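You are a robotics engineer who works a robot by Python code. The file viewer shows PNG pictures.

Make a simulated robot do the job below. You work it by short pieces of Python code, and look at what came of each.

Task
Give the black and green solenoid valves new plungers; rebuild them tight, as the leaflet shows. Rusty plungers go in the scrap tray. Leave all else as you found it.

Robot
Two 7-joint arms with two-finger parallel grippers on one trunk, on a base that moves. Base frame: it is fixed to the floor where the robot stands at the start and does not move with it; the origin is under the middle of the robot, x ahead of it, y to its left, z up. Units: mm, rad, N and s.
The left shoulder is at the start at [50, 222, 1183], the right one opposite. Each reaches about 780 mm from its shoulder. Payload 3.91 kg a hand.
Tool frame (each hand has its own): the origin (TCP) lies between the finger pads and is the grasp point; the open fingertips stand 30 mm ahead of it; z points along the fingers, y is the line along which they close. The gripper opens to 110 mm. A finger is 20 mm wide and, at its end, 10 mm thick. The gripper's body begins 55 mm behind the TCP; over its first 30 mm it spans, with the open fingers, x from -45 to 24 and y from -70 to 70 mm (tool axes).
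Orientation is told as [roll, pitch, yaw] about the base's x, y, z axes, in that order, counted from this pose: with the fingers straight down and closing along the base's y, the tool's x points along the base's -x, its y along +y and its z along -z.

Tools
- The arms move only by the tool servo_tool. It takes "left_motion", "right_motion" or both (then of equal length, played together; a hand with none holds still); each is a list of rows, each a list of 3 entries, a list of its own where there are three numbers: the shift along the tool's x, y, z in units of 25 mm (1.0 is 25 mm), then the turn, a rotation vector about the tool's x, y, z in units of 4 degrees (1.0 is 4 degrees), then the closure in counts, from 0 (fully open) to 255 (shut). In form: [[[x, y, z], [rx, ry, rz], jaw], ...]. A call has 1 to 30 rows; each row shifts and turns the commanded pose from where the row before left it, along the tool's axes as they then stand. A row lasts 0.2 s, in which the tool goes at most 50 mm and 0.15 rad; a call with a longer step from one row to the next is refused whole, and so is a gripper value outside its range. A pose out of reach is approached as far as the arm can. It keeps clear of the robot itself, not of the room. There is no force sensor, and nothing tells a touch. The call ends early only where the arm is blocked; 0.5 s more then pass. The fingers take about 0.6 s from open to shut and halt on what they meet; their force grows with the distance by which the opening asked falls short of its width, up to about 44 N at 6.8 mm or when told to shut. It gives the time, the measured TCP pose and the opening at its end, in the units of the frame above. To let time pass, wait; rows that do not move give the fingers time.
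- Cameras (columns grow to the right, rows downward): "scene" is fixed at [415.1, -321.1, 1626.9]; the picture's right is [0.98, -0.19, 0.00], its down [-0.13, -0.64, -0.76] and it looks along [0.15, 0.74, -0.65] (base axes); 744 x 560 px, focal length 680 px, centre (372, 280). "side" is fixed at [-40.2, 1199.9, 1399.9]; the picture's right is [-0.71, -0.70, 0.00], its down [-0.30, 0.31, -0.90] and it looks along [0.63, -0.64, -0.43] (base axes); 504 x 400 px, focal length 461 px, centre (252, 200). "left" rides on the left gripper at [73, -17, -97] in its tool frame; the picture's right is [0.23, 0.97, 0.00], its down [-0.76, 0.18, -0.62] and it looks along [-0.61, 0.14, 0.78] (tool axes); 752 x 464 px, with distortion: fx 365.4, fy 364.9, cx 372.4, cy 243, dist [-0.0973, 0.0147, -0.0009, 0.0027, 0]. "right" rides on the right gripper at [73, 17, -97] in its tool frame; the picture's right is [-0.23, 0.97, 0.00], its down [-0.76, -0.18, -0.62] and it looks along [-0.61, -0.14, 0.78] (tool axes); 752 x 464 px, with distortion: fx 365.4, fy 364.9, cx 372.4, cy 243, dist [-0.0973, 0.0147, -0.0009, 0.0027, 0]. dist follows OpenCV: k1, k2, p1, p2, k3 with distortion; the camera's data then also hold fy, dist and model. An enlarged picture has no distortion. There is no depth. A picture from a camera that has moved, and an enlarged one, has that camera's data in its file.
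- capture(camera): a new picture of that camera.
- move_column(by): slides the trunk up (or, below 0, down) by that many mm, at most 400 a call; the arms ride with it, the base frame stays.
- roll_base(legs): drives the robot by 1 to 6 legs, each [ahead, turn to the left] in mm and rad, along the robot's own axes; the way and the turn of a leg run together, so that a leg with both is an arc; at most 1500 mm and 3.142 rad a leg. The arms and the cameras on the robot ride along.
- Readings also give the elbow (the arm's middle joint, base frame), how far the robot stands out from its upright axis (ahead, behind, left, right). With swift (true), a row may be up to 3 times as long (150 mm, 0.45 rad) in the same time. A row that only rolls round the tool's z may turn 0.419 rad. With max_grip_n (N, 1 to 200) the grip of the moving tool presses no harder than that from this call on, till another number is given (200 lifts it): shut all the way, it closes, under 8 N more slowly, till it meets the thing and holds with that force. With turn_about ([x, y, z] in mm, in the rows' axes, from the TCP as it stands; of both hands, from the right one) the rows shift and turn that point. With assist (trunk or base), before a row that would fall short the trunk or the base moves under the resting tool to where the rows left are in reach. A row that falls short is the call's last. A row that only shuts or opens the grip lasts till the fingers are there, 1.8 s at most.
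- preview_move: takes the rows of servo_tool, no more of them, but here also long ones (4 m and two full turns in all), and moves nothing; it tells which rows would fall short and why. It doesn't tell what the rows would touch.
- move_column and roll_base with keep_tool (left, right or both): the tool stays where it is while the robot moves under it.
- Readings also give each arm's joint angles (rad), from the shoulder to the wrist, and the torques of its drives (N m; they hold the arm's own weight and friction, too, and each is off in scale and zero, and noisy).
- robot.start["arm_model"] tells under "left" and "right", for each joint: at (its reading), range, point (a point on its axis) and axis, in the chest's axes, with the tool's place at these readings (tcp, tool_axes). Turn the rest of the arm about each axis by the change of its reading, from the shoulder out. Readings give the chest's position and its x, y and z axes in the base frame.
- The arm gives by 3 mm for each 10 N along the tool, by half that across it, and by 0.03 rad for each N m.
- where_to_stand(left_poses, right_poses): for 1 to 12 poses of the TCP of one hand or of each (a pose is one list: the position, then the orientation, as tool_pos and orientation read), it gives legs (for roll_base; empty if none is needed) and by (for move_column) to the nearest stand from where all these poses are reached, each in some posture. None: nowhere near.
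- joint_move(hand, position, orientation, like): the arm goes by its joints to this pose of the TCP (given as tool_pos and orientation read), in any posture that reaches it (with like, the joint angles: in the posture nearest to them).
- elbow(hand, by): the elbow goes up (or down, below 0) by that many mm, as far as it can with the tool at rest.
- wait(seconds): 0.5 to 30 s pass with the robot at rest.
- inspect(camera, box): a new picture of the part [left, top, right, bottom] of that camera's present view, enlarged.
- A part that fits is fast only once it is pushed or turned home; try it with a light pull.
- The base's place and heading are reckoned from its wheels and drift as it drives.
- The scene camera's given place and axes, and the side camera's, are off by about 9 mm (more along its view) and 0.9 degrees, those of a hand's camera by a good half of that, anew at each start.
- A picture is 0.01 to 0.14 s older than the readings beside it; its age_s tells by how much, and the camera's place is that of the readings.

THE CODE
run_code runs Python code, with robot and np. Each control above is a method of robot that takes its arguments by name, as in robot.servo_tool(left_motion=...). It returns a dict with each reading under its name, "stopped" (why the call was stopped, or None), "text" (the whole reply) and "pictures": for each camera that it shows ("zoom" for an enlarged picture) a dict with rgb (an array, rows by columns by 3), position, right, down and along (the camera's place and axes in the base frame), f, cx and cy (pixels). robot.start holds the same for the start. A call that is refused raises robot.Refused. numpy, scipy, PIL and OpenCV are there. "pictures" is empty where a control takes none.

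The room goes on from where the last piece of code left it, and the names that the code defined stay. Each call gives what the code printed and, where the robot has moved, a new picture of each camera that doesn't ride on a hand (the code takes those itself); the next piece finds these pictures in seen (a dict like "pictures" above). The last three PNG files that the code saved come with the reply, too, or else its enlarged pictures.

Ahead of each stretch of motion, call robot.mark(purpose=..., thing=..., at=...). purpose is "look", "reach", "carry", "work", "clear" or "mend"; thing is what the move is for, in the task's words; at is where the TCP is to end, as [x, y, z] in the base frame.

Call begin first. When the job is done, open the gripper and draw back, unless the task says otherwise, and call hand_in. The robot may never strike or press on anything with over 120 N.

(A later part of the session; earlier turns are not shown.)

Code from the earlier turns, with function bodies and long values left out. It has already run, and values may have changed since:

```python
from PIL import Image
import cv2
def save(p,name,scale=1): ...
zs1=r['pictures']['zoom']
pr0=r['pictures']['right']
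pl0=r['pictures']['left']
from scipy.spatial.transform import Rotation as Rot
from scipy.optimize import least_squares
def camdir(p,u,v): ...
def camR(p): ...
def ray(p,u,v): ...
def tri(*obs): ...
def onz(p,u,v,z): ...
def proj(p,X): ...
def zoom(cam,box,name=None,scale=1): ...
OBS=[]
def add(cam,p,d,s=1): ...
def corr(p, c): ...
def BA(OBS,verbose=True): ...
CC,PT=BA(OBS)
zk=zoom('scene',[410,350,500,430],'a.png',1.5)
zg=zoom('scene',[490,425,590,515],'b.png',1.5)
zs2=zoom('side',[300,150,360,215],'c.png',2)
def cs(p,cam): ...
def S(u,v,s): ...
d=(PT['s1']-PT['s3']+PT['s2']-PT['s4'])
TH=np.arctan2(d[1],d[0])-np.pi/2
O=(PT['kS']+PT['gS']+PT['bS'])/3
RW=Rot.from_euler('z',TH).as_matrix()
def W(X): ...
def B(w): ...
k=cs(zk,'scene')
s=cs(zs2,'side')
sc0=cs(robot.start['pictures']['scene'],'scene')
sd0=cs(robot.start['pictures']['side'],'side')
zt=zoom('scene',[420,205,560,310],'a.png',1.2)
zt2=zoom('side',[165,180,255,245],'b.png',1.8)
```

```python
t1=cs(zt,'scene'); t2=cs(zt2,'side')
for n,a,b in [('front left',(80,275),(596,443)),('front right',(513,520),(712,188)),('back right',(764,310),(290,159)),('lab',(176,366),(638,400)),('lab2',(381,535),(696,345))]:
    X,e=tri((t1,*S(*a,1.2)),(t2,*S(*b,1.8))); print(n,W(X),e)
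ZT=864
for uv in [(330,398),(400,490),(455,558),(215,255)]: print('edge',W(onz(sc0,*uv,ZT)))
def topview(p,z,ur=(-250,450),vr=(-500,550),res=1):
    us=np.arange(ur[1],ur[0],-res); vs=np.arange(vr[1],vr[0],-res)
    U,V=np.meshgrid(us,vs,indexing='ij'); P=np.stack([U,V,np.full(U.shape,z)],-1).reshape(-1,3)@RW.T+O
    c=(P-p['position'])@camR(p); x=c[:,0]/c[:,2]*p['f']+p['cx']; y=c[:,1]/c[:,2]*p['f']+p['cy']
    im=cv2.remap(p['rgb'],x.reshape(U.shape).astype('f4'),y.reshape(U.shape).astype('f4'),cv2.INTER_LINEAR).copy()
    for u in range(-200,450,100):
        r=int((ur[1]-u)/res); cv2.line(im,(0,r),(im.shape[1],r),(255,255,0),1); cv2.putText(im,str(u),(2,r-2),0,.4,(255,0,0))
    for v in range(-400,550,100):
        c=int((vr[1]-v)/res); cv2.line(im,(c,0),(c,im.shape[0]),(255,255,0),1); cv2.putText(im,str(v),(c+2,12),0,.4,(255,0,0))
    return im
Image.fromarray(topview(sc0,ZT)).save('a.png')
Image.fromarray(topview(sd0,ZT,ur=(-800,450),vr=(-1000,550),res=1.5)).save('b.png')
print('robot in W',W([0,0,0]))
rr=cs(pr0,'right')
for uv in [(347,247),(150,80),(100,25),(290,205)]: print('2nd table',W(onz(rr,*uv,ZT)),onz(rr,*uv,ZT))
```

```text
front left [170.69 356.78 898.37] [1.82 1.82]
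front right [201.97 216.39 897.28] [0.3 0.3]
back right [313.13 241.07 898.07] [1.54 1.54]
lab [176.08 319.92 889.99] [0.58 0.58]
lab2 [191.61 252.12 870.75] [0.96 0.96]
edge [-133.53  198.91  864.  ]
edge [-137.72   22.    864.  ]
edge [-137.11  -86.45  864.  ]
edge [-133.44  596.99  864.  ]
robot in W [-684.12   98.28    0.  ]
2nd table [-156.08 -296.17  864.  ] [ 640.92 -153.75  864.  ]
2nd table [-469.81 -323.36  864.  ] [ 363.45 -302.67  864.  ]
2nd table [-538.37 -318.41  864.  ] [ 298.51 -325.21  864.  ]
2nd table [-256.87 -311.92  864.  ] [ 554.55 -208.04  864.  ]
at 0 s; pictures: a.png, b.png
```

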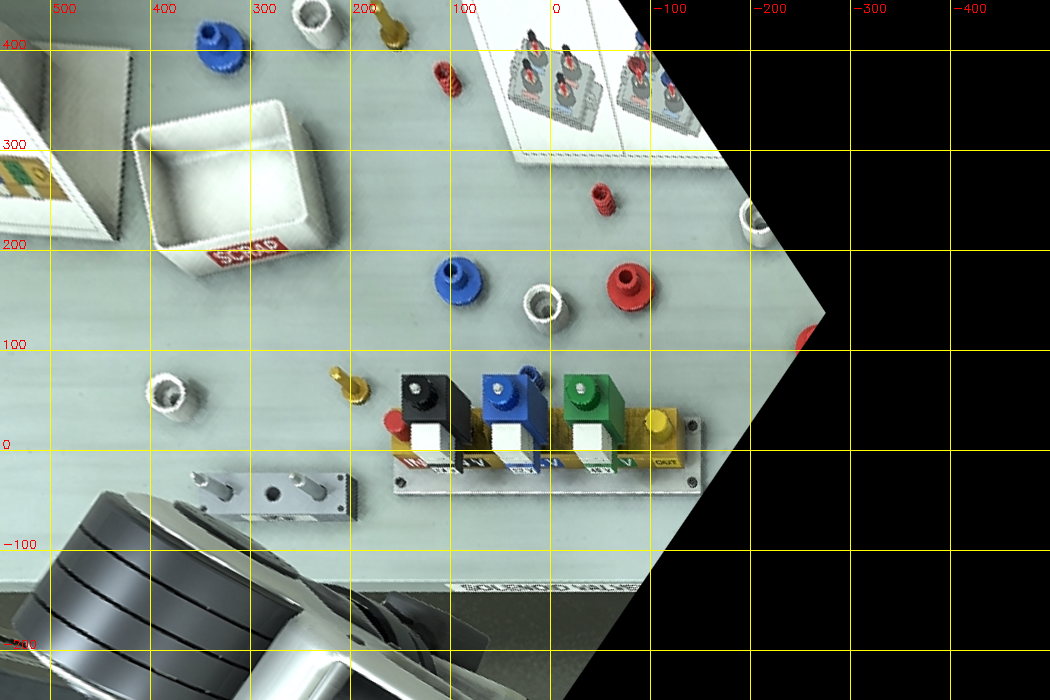

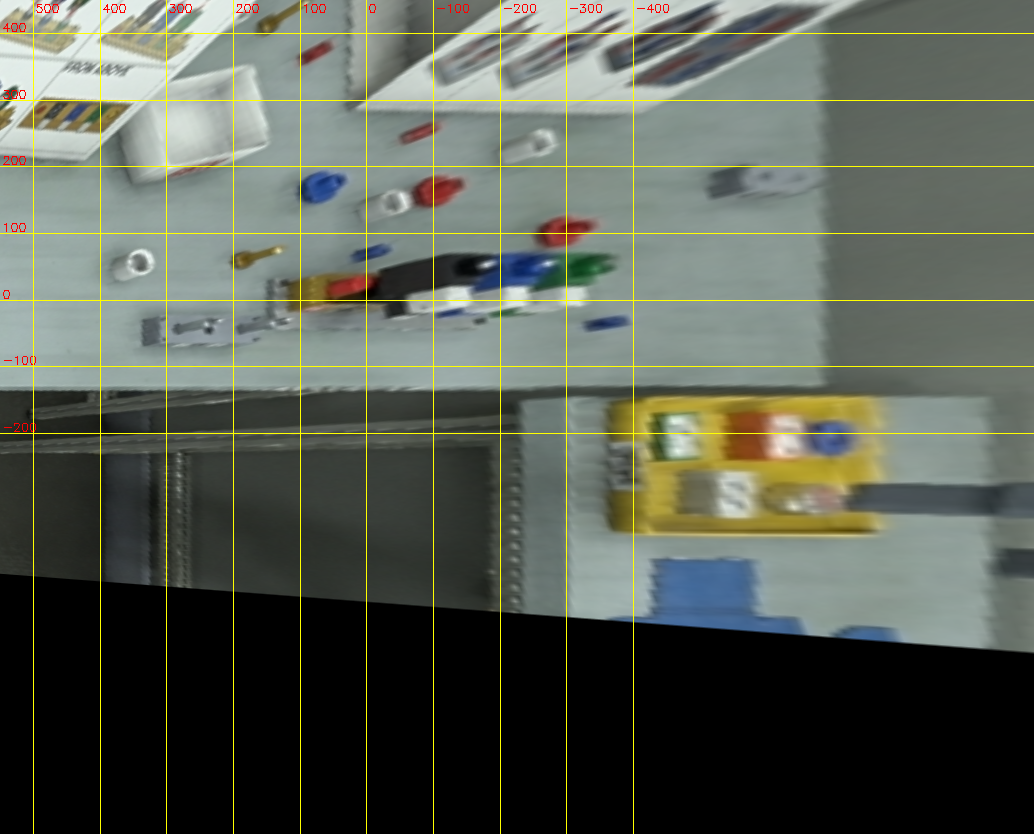

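```python
R0=np.diag([-1.,1,-1])
def Rtool(rpy): return Rot.from_euler('xyz',rpy).as_matrix()@R0
def rpy_of(R): return Rot.from_matrix(R@R0).as_euler('xyz')
AM=robot.start['arm_model']
def fk(h,q):
    m=AM[h]; R=np.eye(3); t=np.zeros(3); pts=[]
    for a,p,ax,qq in zip(m['at'],m['point'],m['axis'],q):
        p=np.array(p); pts.append(R@p+t); Ri=Rot.from_rotvec(np.array(ax)/np.linalg.norm(ax)*(qq-a)).as_matrix()
        t=R@(p-Ri@p)+t; R=R@Ri
    return R@np.array(m['tcp'])+t,R@np.array(m['tool_axes']).T,pts
p,R,pts=fk('left',AM['left']['at']); print(np.linalg.norm(pts[3]-pts[1]),np.linalg.norm(pts[5]-pts[3]),np.linalg.norm(p-pts[5]))
def pose(w,yaw,pitch=0): 
    R=Rot.from_euler('z',TH+np.radians(yaw)).as_matrix()@Rot.from_euler('y',np.radians(pitch)).as_matrix()@R0
    return list(map(float,B(w)))+list(map(float,rpy_of(R)))
P=[pose((0,72,930),0),pose((0,-72,930),0),pose((0,-72,1060),0),pose((0,-72,980),170),pose((-50,311,915),0),pose((-90,-100,895),0),pose((-90,100,895),0)]
print(robot.where_to_stand(left_poses=P)['text'])
print(robot.where_to_stand(left_poses=P+[pose((235,285,915),30)])['text'])
print(robot.where_to_stand(left_poses=P+[pose((225,285,905),30,-25)])['text'])
for uv in [(335,90),(262,160)]: print('leg',W(onz(rr,*uv,0)))
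ll=cs(pl0,'left')
for uv in [(207,73),(653,42)]: print('leg',W(onz(ll,*uv,0)))
```

```text
298.2918202029684 288.6423565591163 190.00002631578766
legs: [[225.0, 0.0]]
by: 0.0
legs: [[0.0, 0.321], [237.2, 0.0], [0.0, -0.583]]
by: 0.0
legs: [[0.0, 0.321], [237.2, 0.0], [0.0, -0.321]]
by: 0.0
leg [-193.74 -378.94    0.  ]
leg [-162.44 -767.9     0.  ]
leg [-189.03 -370.78    0.  ]
leg [ -39.85 1086.83    0.  ]
at 0 s; pictures: scene, side
```

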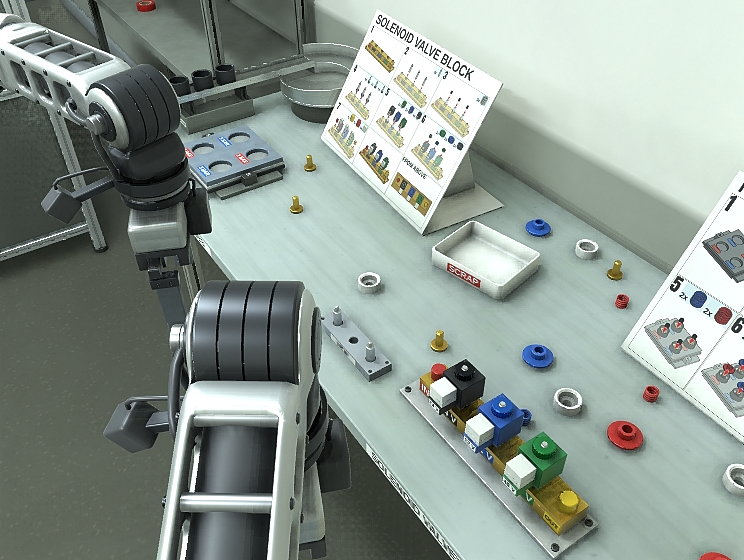

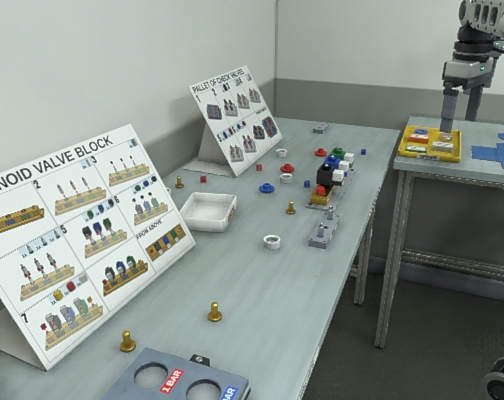

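```python
robot.mark(purpose='reach',thing='black solenoid valve',at=[557,258,1162])
r=robot.roll_base(legs=[[245,0]])
print(r['text'])
pl1=robot.capture(camera='left')['pictures']['left']; save(pl1,'a.png',1.5)
pr1=robot.capture(camera='right')['pictures']['right']; save(pr1,'b.png',1.5)
ST=r
```

```text
time: 1.6
left_tool_pos: [557.4, 254.7, 1162.3]
left_orientation: [0.0, 0.002, -0.002]
left_opening: 110.1
left_joint angles: [-0.33, 2.121, 0.78, 2.149, -0.929, 1.585, -2.255]
left_joint torques: [6.38, 6.03, 4.36, -3.19, 0.04, 0.08, 0.02]
left_elbow: [361.8, 468.9, 1336.6]
right_tool_pos: [645.0, -58.8, 1173.7]
right_orientation: [0.001, 0.003, -0.004]
right_opening: 110.1
right_joint angles: [1.808, 0.38, -1.26, 1.653, -1.3, 1.939, -1.782]
right_joint torques: [11.85, 0.46, 6.49, -1.22, 0.17, -0.07, -0.01]
right_elbow: [564.4, -315.7, 1258.0]
trunk travel left (down, up): [-425.0, 57.0]
robot x, y, heading: [243.5, 0.8, -0.001]
stands out: [446.0, 293.0, 541.0, 380.0]
chest position: [245.8, -1.1, 1182.8]
chest axes: [[1.0, -0.0024, -0.0023], [0.0024, 1.0, 0.0], [0.0023, 0.0, 1.0]]
at 2 s; pictures: scene, side, a.png, b.png
```

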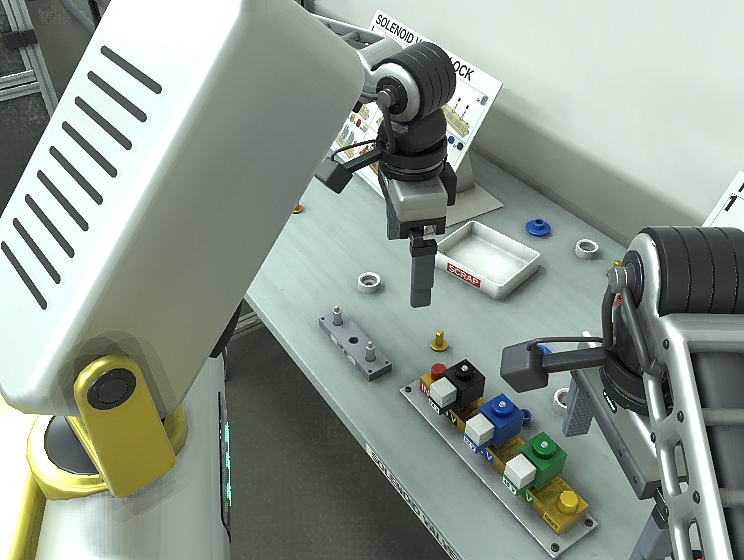

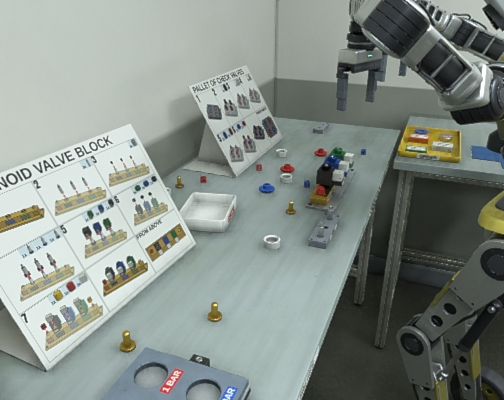

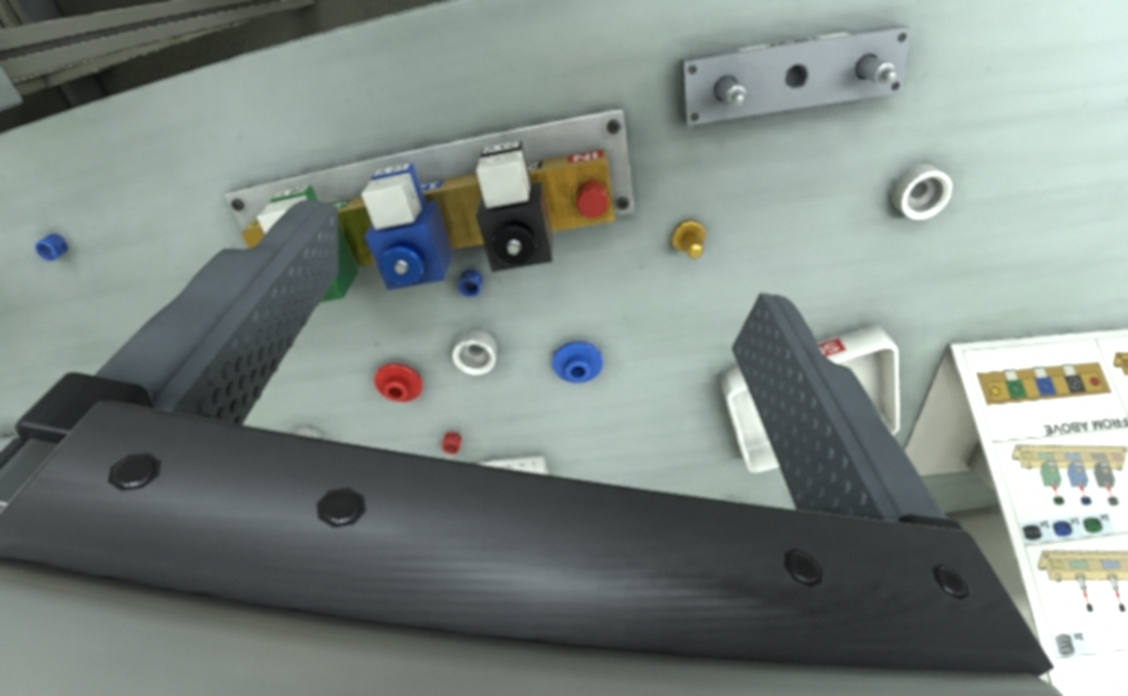

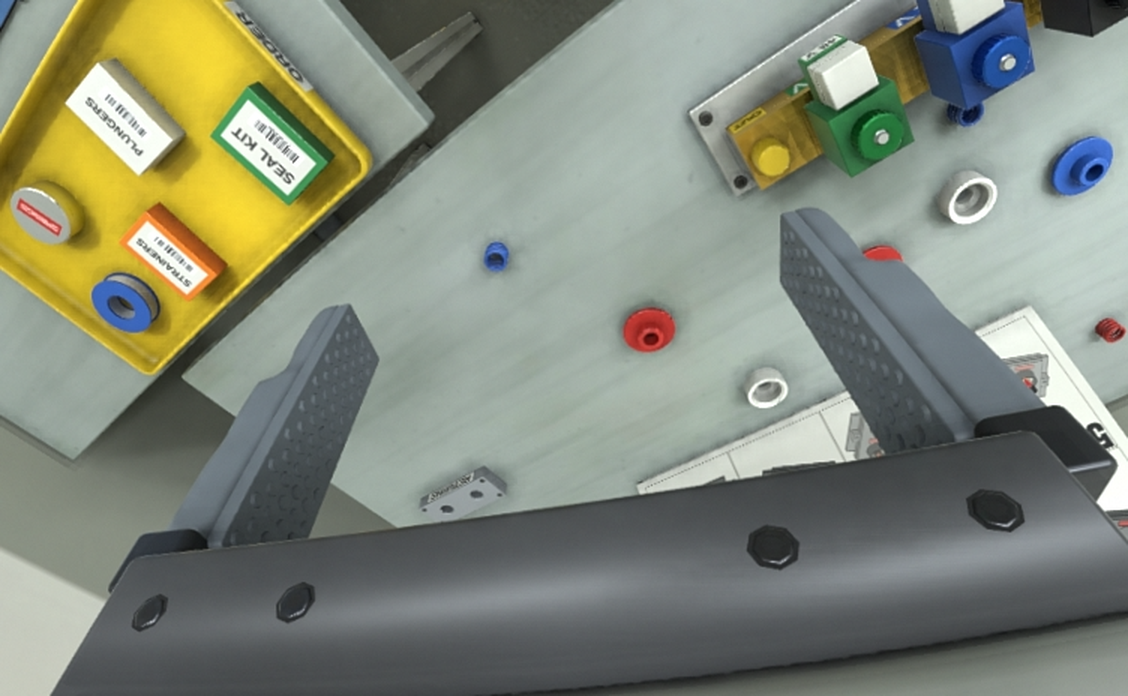

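```python
def tool(r,h='left'): return np.array(r[h+'_tool_pos']),Rtool(r[h+'_orientation'])
p,R=tool(ST)
print('cam in tool',R.T@(pl1['position']-p)); print(R.T@camR(pl1))
p0,R0_=tool(robot.start); print(R0_.T@(pl0['position']-p0)); np.set_printoptions(precision=4); print(R0_.T@camR(pl0)); print(R.T@camR(pl1)); np.set_printoptions(precision=2)
for x in(10,-10):
    for y in(55,-55): print(x,y,proj(pl1,p+R@[x,y,30])*1.5)
zf1=zoom('left',[150,120,270,200],'a.png',1.4)
zf2=zoom('left',[450,180,570,260],'b.png',1.4)
zl2=zoom('left',[230,50,440,200],'c.png',1.5)
```

```text
cam in tool [ 70.86 -17.24 -97.16]
[[ 0.23 -0.76 -0.61]
 [ 0.97  0.18  0.14]
 [ 0.   -0.62  0.78]]
[ 72.45 -18.28 -96.78]
[[ 0.226  -0.7613 -0.6075]
 [ 0.9742  0.1762  0.1416]
 [-0.0008 -0.6239  0.7816]]
[[ 0.2275 -0.7623 -0.6059]
 [ 0.9737  0.1784  0.1413]
 [ 0.0004 -0.6221  0.7829]]
10 55 [767.34 291.42]
10 -55 [352.59 203.61]
-10 55 [736.73 348.79]
-10 -55 [351.8  273.61]
at 2 s; pictures: a.png, b.png, c.png
```

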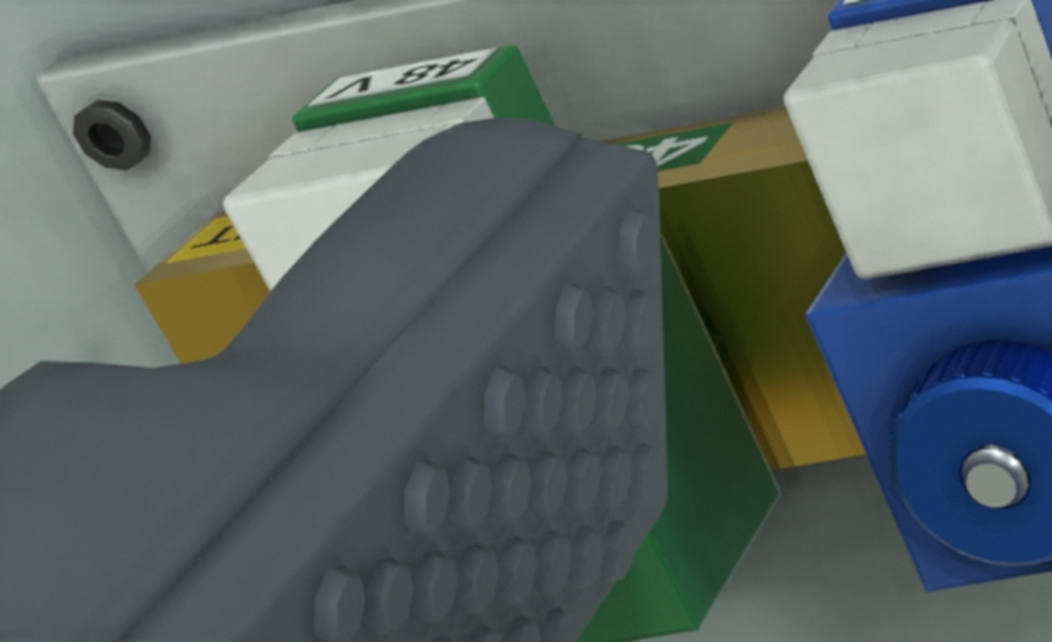

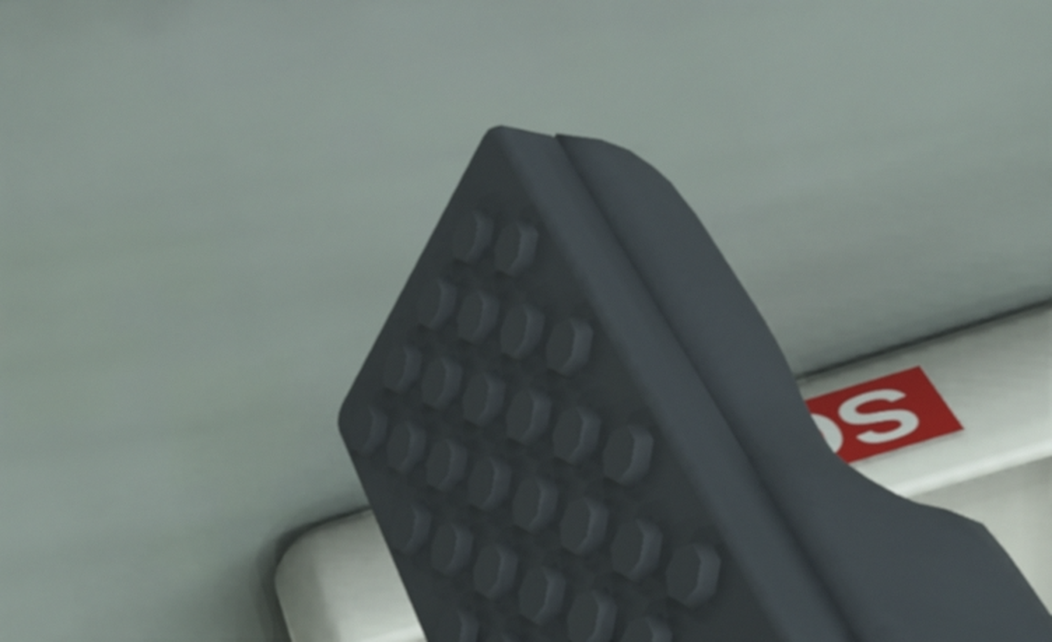

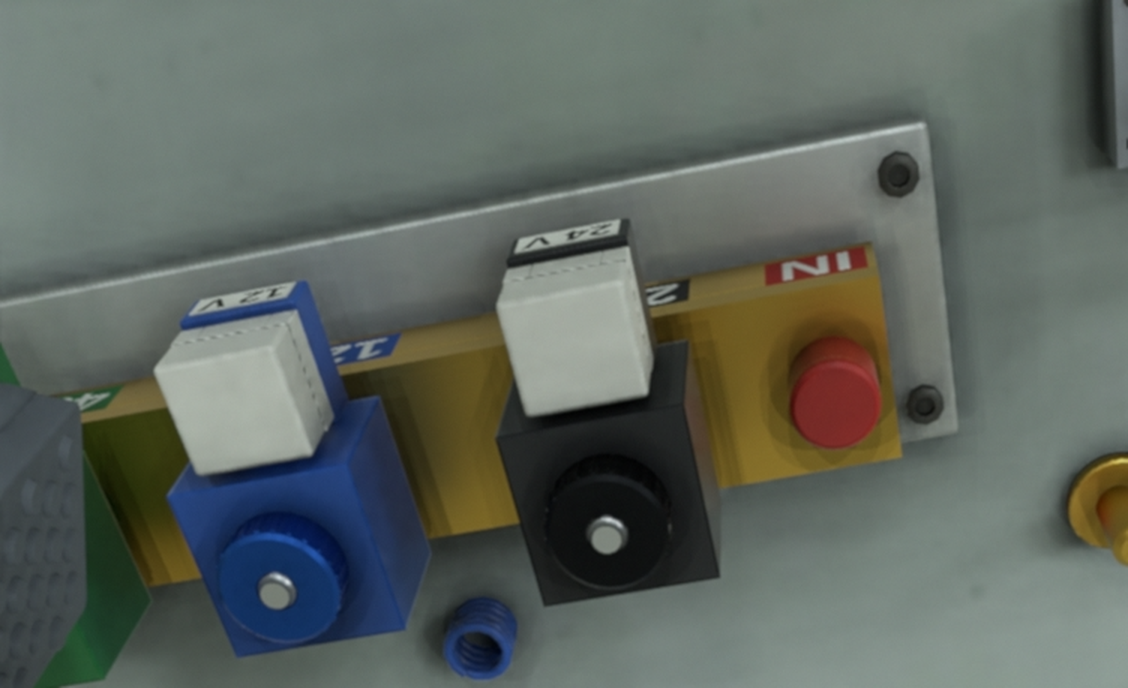

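```python
zl3=zoom('left',[440,5,630,185],'a.png',1.5)
zsf=zoom('scene',[385,240,465,320],'b.png',1.3)
zdf=zoom('side',[325,55,395,120],'c.png',1.8)
zr3=zoom('right',[450,0,700,150])
```

```text
at 2 s; pictures: a.png, b.png, c.png
```

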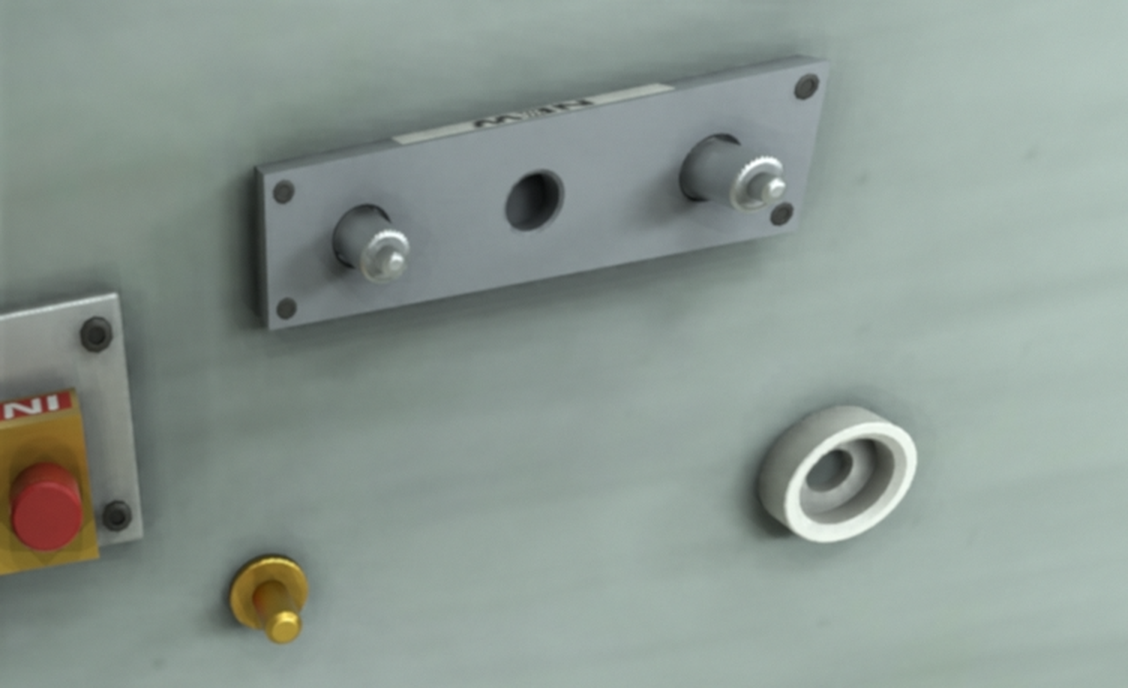

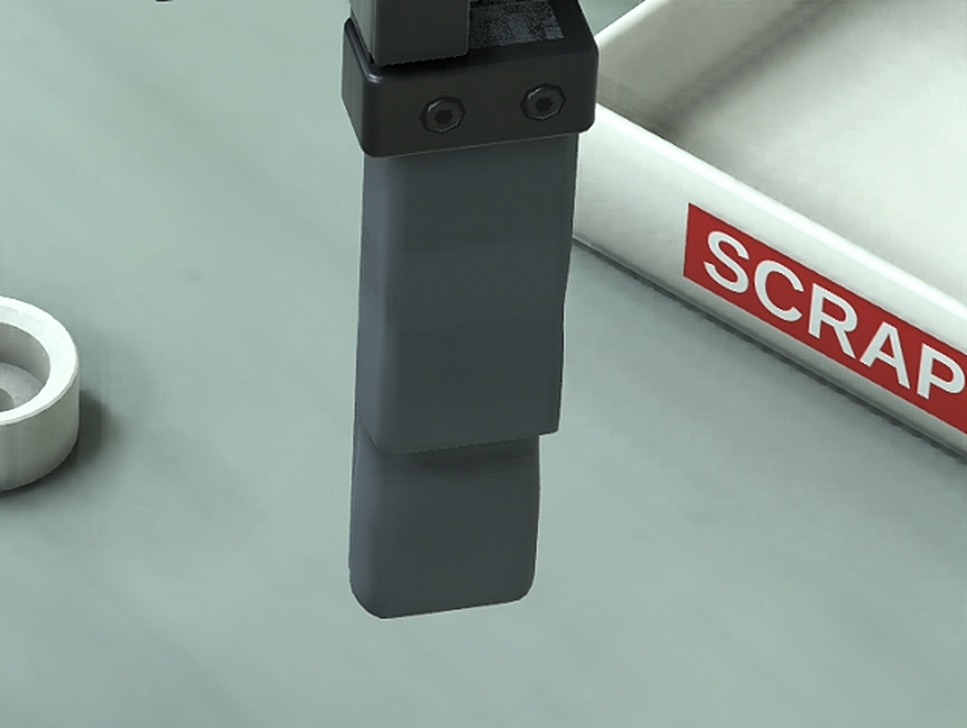

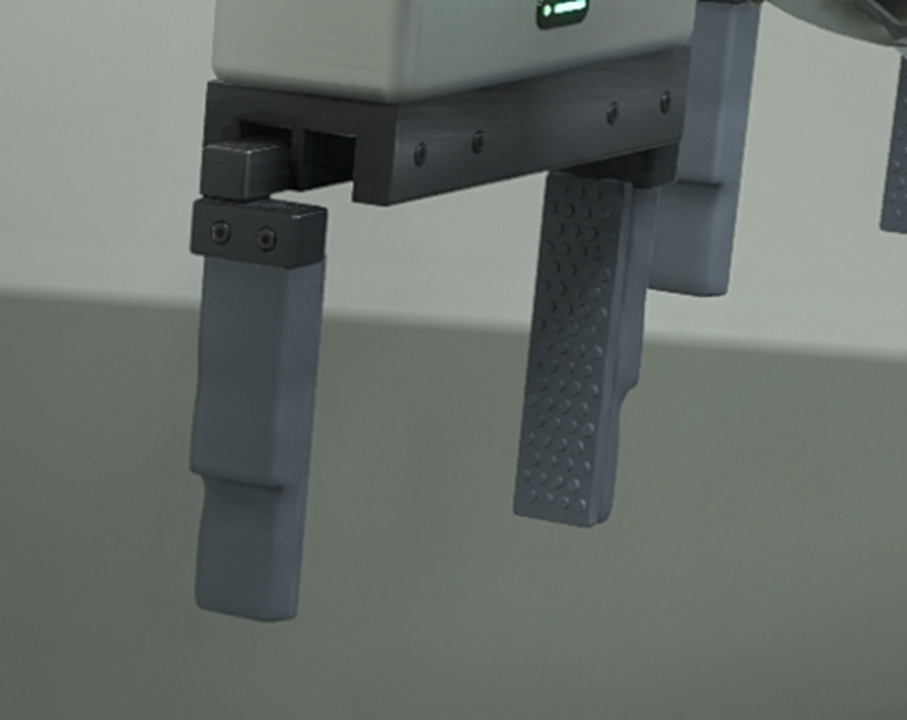

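```python
def orth(M):
    U,_,V=np.linalg.svd(M); return U@V
HE0={'left':(np.array([73,-17,-97.]),orth(np.array([[.2268,-.7618,-.6067],[.974,.1773,.1415],[0,-.623,.7822]]))),
     'right':(np.array([73,17,-97.]),orth(np.array([[-.2268,-.7618,-.6067],[.974,-.1773,-.1415],[0,-.623,.7822]])))}
STOPS={}  # name -> dict(h, reads[(p,R)], moved, opening)
def addstop(name,h,r,pic,moved=True):
    p,R=tool(r,h); R2=orth(camR(pic))@HE0[h][1].T; p2=np.array(pic['position'])-R2@HE0[h][0]
    STOPS[name]=dict(h=h,reads=[(p,R),(p2,R2)],moved=moved,op=r[h+'_opening'])
addstop('L0','left',robot.start,pl0,False); addstop('R0','right',robot.start,pr0,False)
addstop('L1','left',ST,pl1); addstop('R1','right',ST,pr1)
OB=[]  # (cam or stop, normalized dir, point name, sigma mm)
def ob(src,p,d,s=1,sig=.3):
    for k,(u,v) in d.items(): OB.append((src,camdir(p,*S(u,v,s)),k,sig))
for cam,p,n,u,v in OBS: OB.append(({'left':'L0','right':'R0'}.get(cam,cam),camdir(p,u,v),n,{'side':.5,'scene':.3}.get(cam,.35)))
ob('scene',zk,dict(kS=(661,180),bS=(1057,560),s1=(65,406),red=(388,192)),1.5,.15)
ob('scene',zg,dict(gS=(602,173),yel=(832,680)),1.5,.15)
ob('side',zs2,dict(kS=(459,176),bS=(535,72),red=(388,467),s2=(259,661),s3=(778,241),n1=(515,689),r2=(452,788)),2,.3)
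ob('L1',zl2,dict(kS=(606,538),bS=(275,594),red=(836,406),s1=(899,174),s2=(926,405)),1.5,.2)
ob('L1',zl3,dict(r1=(283,192),r2=(286,308),r3=(807,86),r4=(781,214),n1=(394,262),n2=(773,188),hole=(534,200),brass=(283,630),s1=(96,333)),1.5,.25)
ob('side',zs1,dict(r4=(275,520)),1.5,.5)
ob('L1',zf1,dict(s3=(108,134),bS=(991,485)),1.4,.2)
ob('R1',pr1,dict(gS=(881,138),bS=(1009,62),yel=(772,159),s3=(705,118),s4=(740,182)),1.5,.5)
# finger corners: ('F',stop,sx,sy)
ob('L1',zf1,{('F','L1',1,-1):(656,153),('F','L1',-1,-1):(668,505)},1.4,.15)
ob('L1',zf2,{('F','L1',1,1):(495,124),('F','L1',-1,1):(337,420)},1.4,.15)
ob('side',zdf,{('F','L1',1,-1):(590,527),('F','L1',-1,-1):(513,514)},1.8,.5)
FIX={c:(np.array(robot.start['pictures'][c]['position']),orth(camR(robot.start['pictures'][c]))) for c in('scene','side')}
def ap(pR,c): return pR[0]+pR[1]@c[:3], pR[1]@Rot.from_rotvec(c[3:]).as_matrix()
def BA2(verbose=True):
    global CAL
    sn=list(STOPS); cnt={}
    for o in OB:
        if isinstance(o[2],str): cnt.setdefault(o[2],set()).add(o[0])
    names=sorted(n for n in cnt if len(cnt[n])>1)
    def unpack(x):
        c=x[:24].reshape(4,6); dr=x[24:27]; fg=x[27:30]; sp=x[30:30+6*len(sn)].reshape(-1,6); X=x[30+6*len(sn):].reshape(-1,3)
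        cams={k:ap(FIX[k],c[i]) for i,k in enumerate(('scene','side'))}
        HE={k:ap(HE0[k],c[2+i]) for i,k in enumerate(('left','right'))}
        Rd=Rot.from_euler('z',dr[2]).as_matrix(); c0=np.array([245,0,0.]); T={}; Trep={}
        for i,n in enumerate(sn):
            st=STOPS[n]; p,R=ap(st['reads'][0],sp[i]); Trep[n]=(p,R)
            if st['moved']: p,R=Rd@(p-c0)+c0+[dr[0],dr[1],0],Rd@R
            T[n]=(p,R); he=HE[st['h']]; cams[n]=(p+R@he[0],R@he[1])
        return dict(c=c,dr=dr,fg=fg,cams=cams,HE=HE,T=T,Trep=Trep,X=dict(zip(names,X)))
    def res(x,detail=False):
        U=unpack(x); r=[]; det=[]
        for src,d,n,sg in OB:
            if isinstance(n,str):
                if n not in U['X']: continue
                P=U['X'][n]
            else:
                p,R=U['T'][n[1]]; fg=U['fg']; P=p+R@[n[2]*fg[0],n[3]*(STOPS[n[1]]['op']/2+fg[1]),fg[2]]
            o,Rc=U['cams'][src]; q=Rc.T@(P-o); e=(q[:2]/q[2]-d[:2])*q[2]/np.linalg.norm(d)
            r+=list(e/sg); det.append((np.linalg.norm(e)/sg,src,n,e))
        if detail: return det
        for i,sg in enumerate([(6,.009),(6,.009),(3,.005),(3,.005)]): r+=list(U['c'][i,:3]/sg[0])+list(U['c'][i,3:]/sg[1])
        r+=list(U['dr']/[3,3,.005]); r+=list((U['fg']-[10,.5,30])/[.5,1,.3])
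        for n in sn:
            p,R=U['Trep'][n]
            for pp,RR in STOPS[n]['reads']: r+=list((p-pp)/1.0)+list(Rot.from_matrix(RR.T@R).as_rotvec()/.002)
        return np.array(r)
    x0=np.r_[np.zeros(27),10,.5,30,np.zeros(6*len(sn)),np.zeros(3*len(names))]
    U=unpack(x0); X0=[]
    for n in names:
        A=np.zeros((3,3));b=np.zeros(3)
        for src,d,m,sg in OB:
            if m==n:
                o,Rc=U['cams'][src]; dd=Rc@d/np.linalg.norm(d); M=np.eye(3)-np.outer(dd,dd); A+=M; b+=M@o
        X0.append(np.linalg.solve(A,b))
    x0[30+6*len(sn):]=np.ravel(X0)
    s=least_squares(res,x0,x_scale='jac',loss='soft_l1',f_scale=2); CAL=unpack(s.x)
    global TH,O,RW,PT
    PT=CAL['X']; d=(PT['s1']-PT['s3']+PT['s2']-PT['s4']+PT['kS']-PT['gS']); TH=np.arctan2(d[1],d[0])-np.pi/2
    O=(PT['kS']+PT['gS']+PT['bS'])/3; O[2]=0; RW=Rot.from_euler('z',TH).as_matrix()
    if verbose:
        print('cost',s.cost,len(s.fun),'TH',np.degrees(TH),'O',O,'drift',CAL['dr']*[1,1,57.3],'fg',CAL['fg'])
        print(CAL['c']*[1,1,1,57.3,57.3,57.3])
        for n in names: print(n,W(PT[n]))
        for n in sn: print(n,W(CAL['T'][n][0]),np.degrees(rpy_of(RW.T@CAL['T'][n][1])))
        for d in sorted(res(s.x,True),key=lambda a:-a[0])[:5]: print(d)
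BA2()
```

```text
cost 46.594672809940825 254 TH 23.185648307965096 O [666.8  182.36   0.  ] drift [1.05 1.21 0.05] fg [ 9.81  1.06 29.96]
[[-0.15  2.64  6.75  0.17 -0.72  0.15]
 [-1.6   1.85 -2.98  0.49 -0.52 -0.08]
 [ 2.41  1.5   0.87 -0.01 -0.17  0.19]
 [ 1.69 -1.46  2.39  0.03 -0.06  0.06]]
bS [ -0.09  -0.02 960.02]
brass [ 58.54 191.84 892.53]
gS [  0.15 -71.99 959.73]
hole [-50.2  265.32 876.78]
kS [ -0.05  72.01 960.05]
n1 [-50.19 218.82 911.63]
n2 [-50.36 310.68 911.5 ]
r1 [-64.69 197.91 877.67]
r2 [-34.86 197.95 877.57]
r3 [-64.85 331.94 877.39]
r4 [-34.66 331.78 877.59]
red [ -0.08 122.35 912.  ]
s1 [-35.92 144.06 871.49]
s2 [ 20.09 144.28 871.93]
s3 [ -35.91 -144.11  871.09]
s4 [  19.88 -144.34  871.69]
yel [  -0.27 -122.12  912.72]
L0 [-296.43  207.72 1162.41] [ -0.05  -0.05 -23.05]
R0 [-340.83 -116.31 1175.3 ] [  0.12   0.06 -23.19]
L1 [ -69.9   110.36 1162.49] [ -0.02   0.18 -23.24]
R1 [-113.83 -213.53 1173.43] [  0.08   0.16 -23.37]
(np.float64(2.2535521055208183), 'R1', 'yel', array([0.87, 0.72]))
(np.float64(2.088338131078997), 'scene', 'gS', array([ 0.3 , -0.55]))
(np.float64(2.0811438228585195), 'side', 'kS', array([ 0.33, -0.99]))
(np.float64(1.970241660393382), 'side', 's2', array([ 0.19, -0.97]))
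(np.float64(1.7598023613954519), 'side', 's3', array([ 0.19, -0.86]))
at 2 s; pictures: none, as the robot has not moved
```

```python
def Rw(s): return Rot.from_euler('z',s[3],degrees=True).as_matrix()@Rot.from_euler('xy',s[4:6],degrees=True).as_matrix()@R0
# state: u,v,z,yaw,rollx,pitchy,opening
CMD={'left':np.array([-69.9,110.4,1162.5,-23.24,0,0,110.]),'right':np.array([-113.8,-213.5,1173.4,-23.3,0,0,110.])}
def prof(n):
    n=int(n); a=min(3,n/2.); t=(np.arange(n*20)+.5)/20; v=np.minimum(1,np.minimum(t,n-t)/a); v=v*v*(3-2*v); c=np.cumsum(v); return (c/c[-1])[19::20]
def plan(h,segs):
    cur=CMD[h].copy(); parts=[]; t=0
    for sg in segs:
        tg=cur.copy()
        for k,i in dict(u=0,v=1,z=2,yaw=3,rx=4,ry=5,op=6).items():
            if k in sg: tg[i]=sg[k]
            if 'd'+k in sg: tg[i]+=sg['d'+k]
        if 'uv' in sg: tg[:2]=sg['uv']
        d=tg-cur; n=sg.get('n')
        if n is None:
            L=np.linalg.norm(d[:3]); A=np.linalg.norm(d[3:6]); n=1
            while np.diff(np.r_[0,prof(n)]).max()*max(L/sg.get('sp',38),A/sg.get('w',8.2))>1: n+=1
            n=max(n,2 if L>1 or A>1 else 1)
        t0=max(0,t-sg.get('ov',0)); parts.append((t0,n,d)); t=max(t,t0+n); cur=tg
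    P=np.tile(CMD[h],(t,1))
    for t0,n,d in parts:
        f=np.r_[np.zeros(t0),prof(n),np.ones(t-t0-n)]; P+=f[:,None]*d
    return P
def mkrows(s0,P):
    rows=[]; prev=s0
    for s in P:
        Rp=Rw(prev); sh=Rp.T@(s[:3]-prev[:3])/25; rv=np.degrees(Rot.from_matrix(Rp.T@Rw(s)).as_rotvec())/4
        rows.append([[round(float(a),6) for a in sh],[round(float(a),6) for a in rv],float(np.clip(round(255*(1-s[6]/110)),0,255))]); prev=s
    return rows
def readW(r,h='left'):
    p,R=tool(r,h); dr=CAL['dr']; Rd=Rot.from_euler('z',dr[2]).as_matrix(); c0=np.array([245,0,0.])
    p=Rd@(p-c0)+c0+[dr[0],dr[1],0]; return W(p),RW.T@Rd@R
LOG=[]
def report(r,h='left'):
    p,R=readW(r,h); e=np.degrees(Rot.from_matrix(R@Rw(CMD[h]).T).as_rotvec())
    print(h,'cmd',CMD[h],'| err',p-CMD[h][:3],'rot',e,'open',r[h+'_opening'],'stopped',r['stopped'])
    print('   q',np.array(r[h+'_joint angles']),'tq',np.array(r[h+'_joint torques']),'chest',r['chest position'])
    LOG.append((h,CMD[h].copy(),p,e,r[h+'_opening'],r[h+'_joint angles'],r[h+'_joint torques']))
def go(*segs,right=None,show=True,**kw):
    global ST
    Ps={}
    if segs: Ps['left']=plan('left',segs)
    if right: Ps['right']=plan('right',right)
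    n=max(len(P) for P in Ps.values())
    for h in Ps: Ps[h]=np.vstack([Ps[h]]+[Ps[h][-1:]]*(n-len(Ps[h])))
    for i in range(0,n,30):
        r=robot.servo_tool(**{h+'_motion':mkrows(CMD[h],P[i:i+30]) for h,P in Ps.items()},**kw)
        for h,P in Ps.items(): CMD[h]=P[i:i+30][-1].copy()
        ST=r
        if r['stopped']:
            print(r['text']); raise RuntimeError('stopped: '+str(r['stopped']))
    if show:
        for h in Ps: report(r,h)
    return r
def mark(purpose,thing,w): robot.mark(purpose=purpose,thing=thing,at=[round(float(a),1) for a in B(w)])
P=plan('left',[dict(uv=(0,72),z=1008,yaw=-45,op=48)])
print(len(P)); print(robot.preview_move(left_motion=mkrows(CMD['left'],P))['text'])
mark('reach','nut of the black solenoid valve',(0,72,979))
r=go(dict(uv=(0,72),z=1008,yaw=-45,op=48,sp=30),right=[dict(du=-70,dv=-110,n=8)])
print(r['text']); print(r['pictures'].keys())
pl2=robot.capture(camera='left')['pictures']['left']; save(pl2,'a.png',1.5)
```

```text
8
every row is in reach
left cmd [   0.   72. 1008.  -45.    0.    0.   48.] | err [-1.3   0.76  0.2 ] rot [ 0.24 -0.   -0.14] open 48.0 stopped None
   q [-0.83  2.27  0.7   2.03 -1.25  1.16 -2.64] tq [10.25  3.02  4.68 -1.55 -0.08  0.05  0.07] chest [245.1, -1.1, 1183.4]
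right cmd [-183.8 -323.5 1173.4  -23.3    0.     0.   110. ] | err [-2.58  2.63  1.9 ] rot [ 0.08  0.03 -0.01] open 110.1 stopped None
   q [ 2.04  0.83 -1.52  1.89 -1.14  1.84 -2.01] tq [ 9.38 -1.88  6.15 -2.19  0.11 -0.06  0.08] chest [245.1, -1.1, 1183.4]
time: 4.1
left_tool_pos: [636.1, 247.2, 1008.2]
left_orientation: [0.003, 0.003, -0.384]
left_opening: 48.0
left_joint angles: [-0.829, 2.271, 0.698, 2.03, -1.251, 1.162, -2.637]
left_joint torques: [10.25, 3.02, 4.68, -1.55, -0.08, 0.05, 0.07]
left_elbow: [454.5, 442.0, 1305.8]
right_tool_pos: [620.6, -187.5, 1175.3]
right_orientation: [0.001, 0.001, -0.003]
right_opening: 110.1
right_joint angles: [2.035, 0.831, -1.517, 1.89, -1.136, 1.836, -2.012]
right_joint torques: [9.38, -1.88, 6.15, -2.19, 0.11, -0.06, 0.08]
right_elbow: [483.7, -428.6, 1277.2]
left joints allow a turn about the tool's z of: [0.349, -5.76]
right joints allow a turn about the tool's z of: [5.411, -1.047]
trunk travel left (down, up): [-425.0, 57.0]
robot x, y, heading: [243.9, 0.8, -0.001]
stands out: [440.0, 293.0, 516.0, 490.0]
chest position: [245.1, -1.1, 1183.4]
chest axes: [[1.0, -0.0023, 0.0], [0.0023, 1.0, 0.0], [0.0, 0.0, 1.0]]
dict_keys([])
at 4 s; pictures: scene, side, a.png
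```

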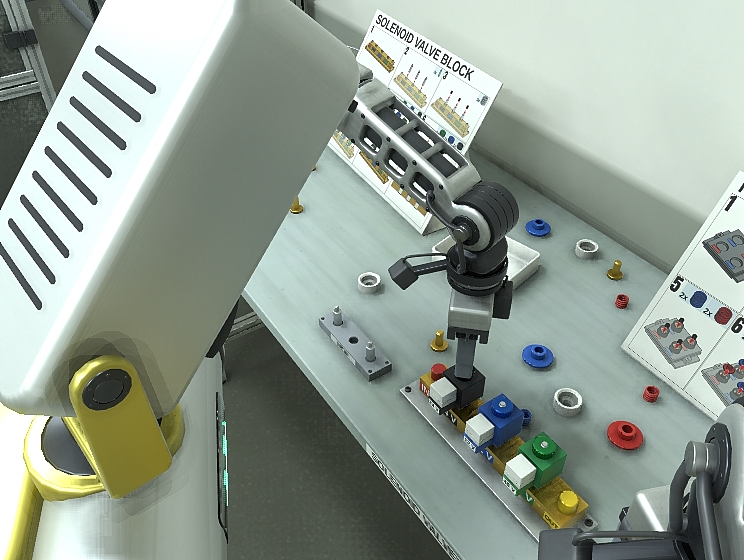

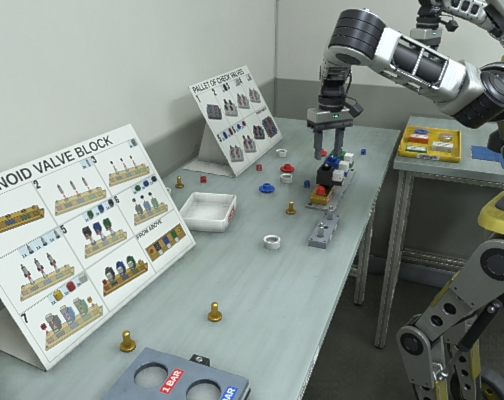

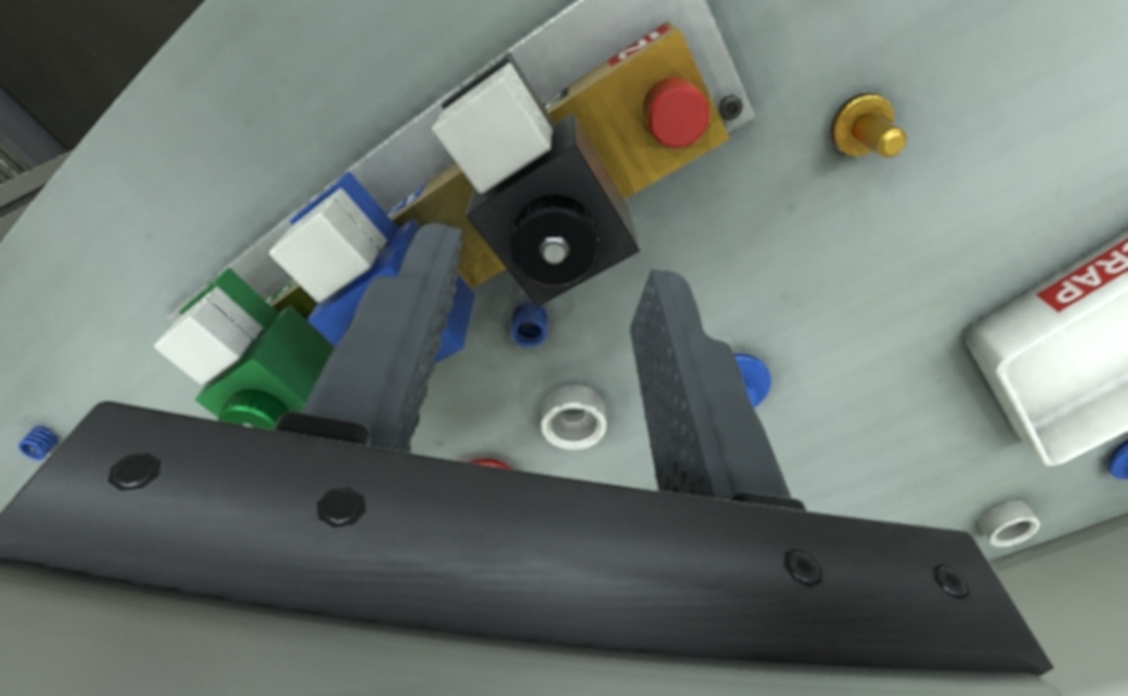

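```python
addstop('L2','left',ST,pl2)
z1=zoom('left',[270,70,470,230],'a.png',1.6)
z2=zoom('left',[410,20,630,130],'b.png',1.5)
z3=zoom('side',[305,135,360,195],'c.png',2)
```

```text
at 4 s; pictures: a.png, b.png, c.png
```

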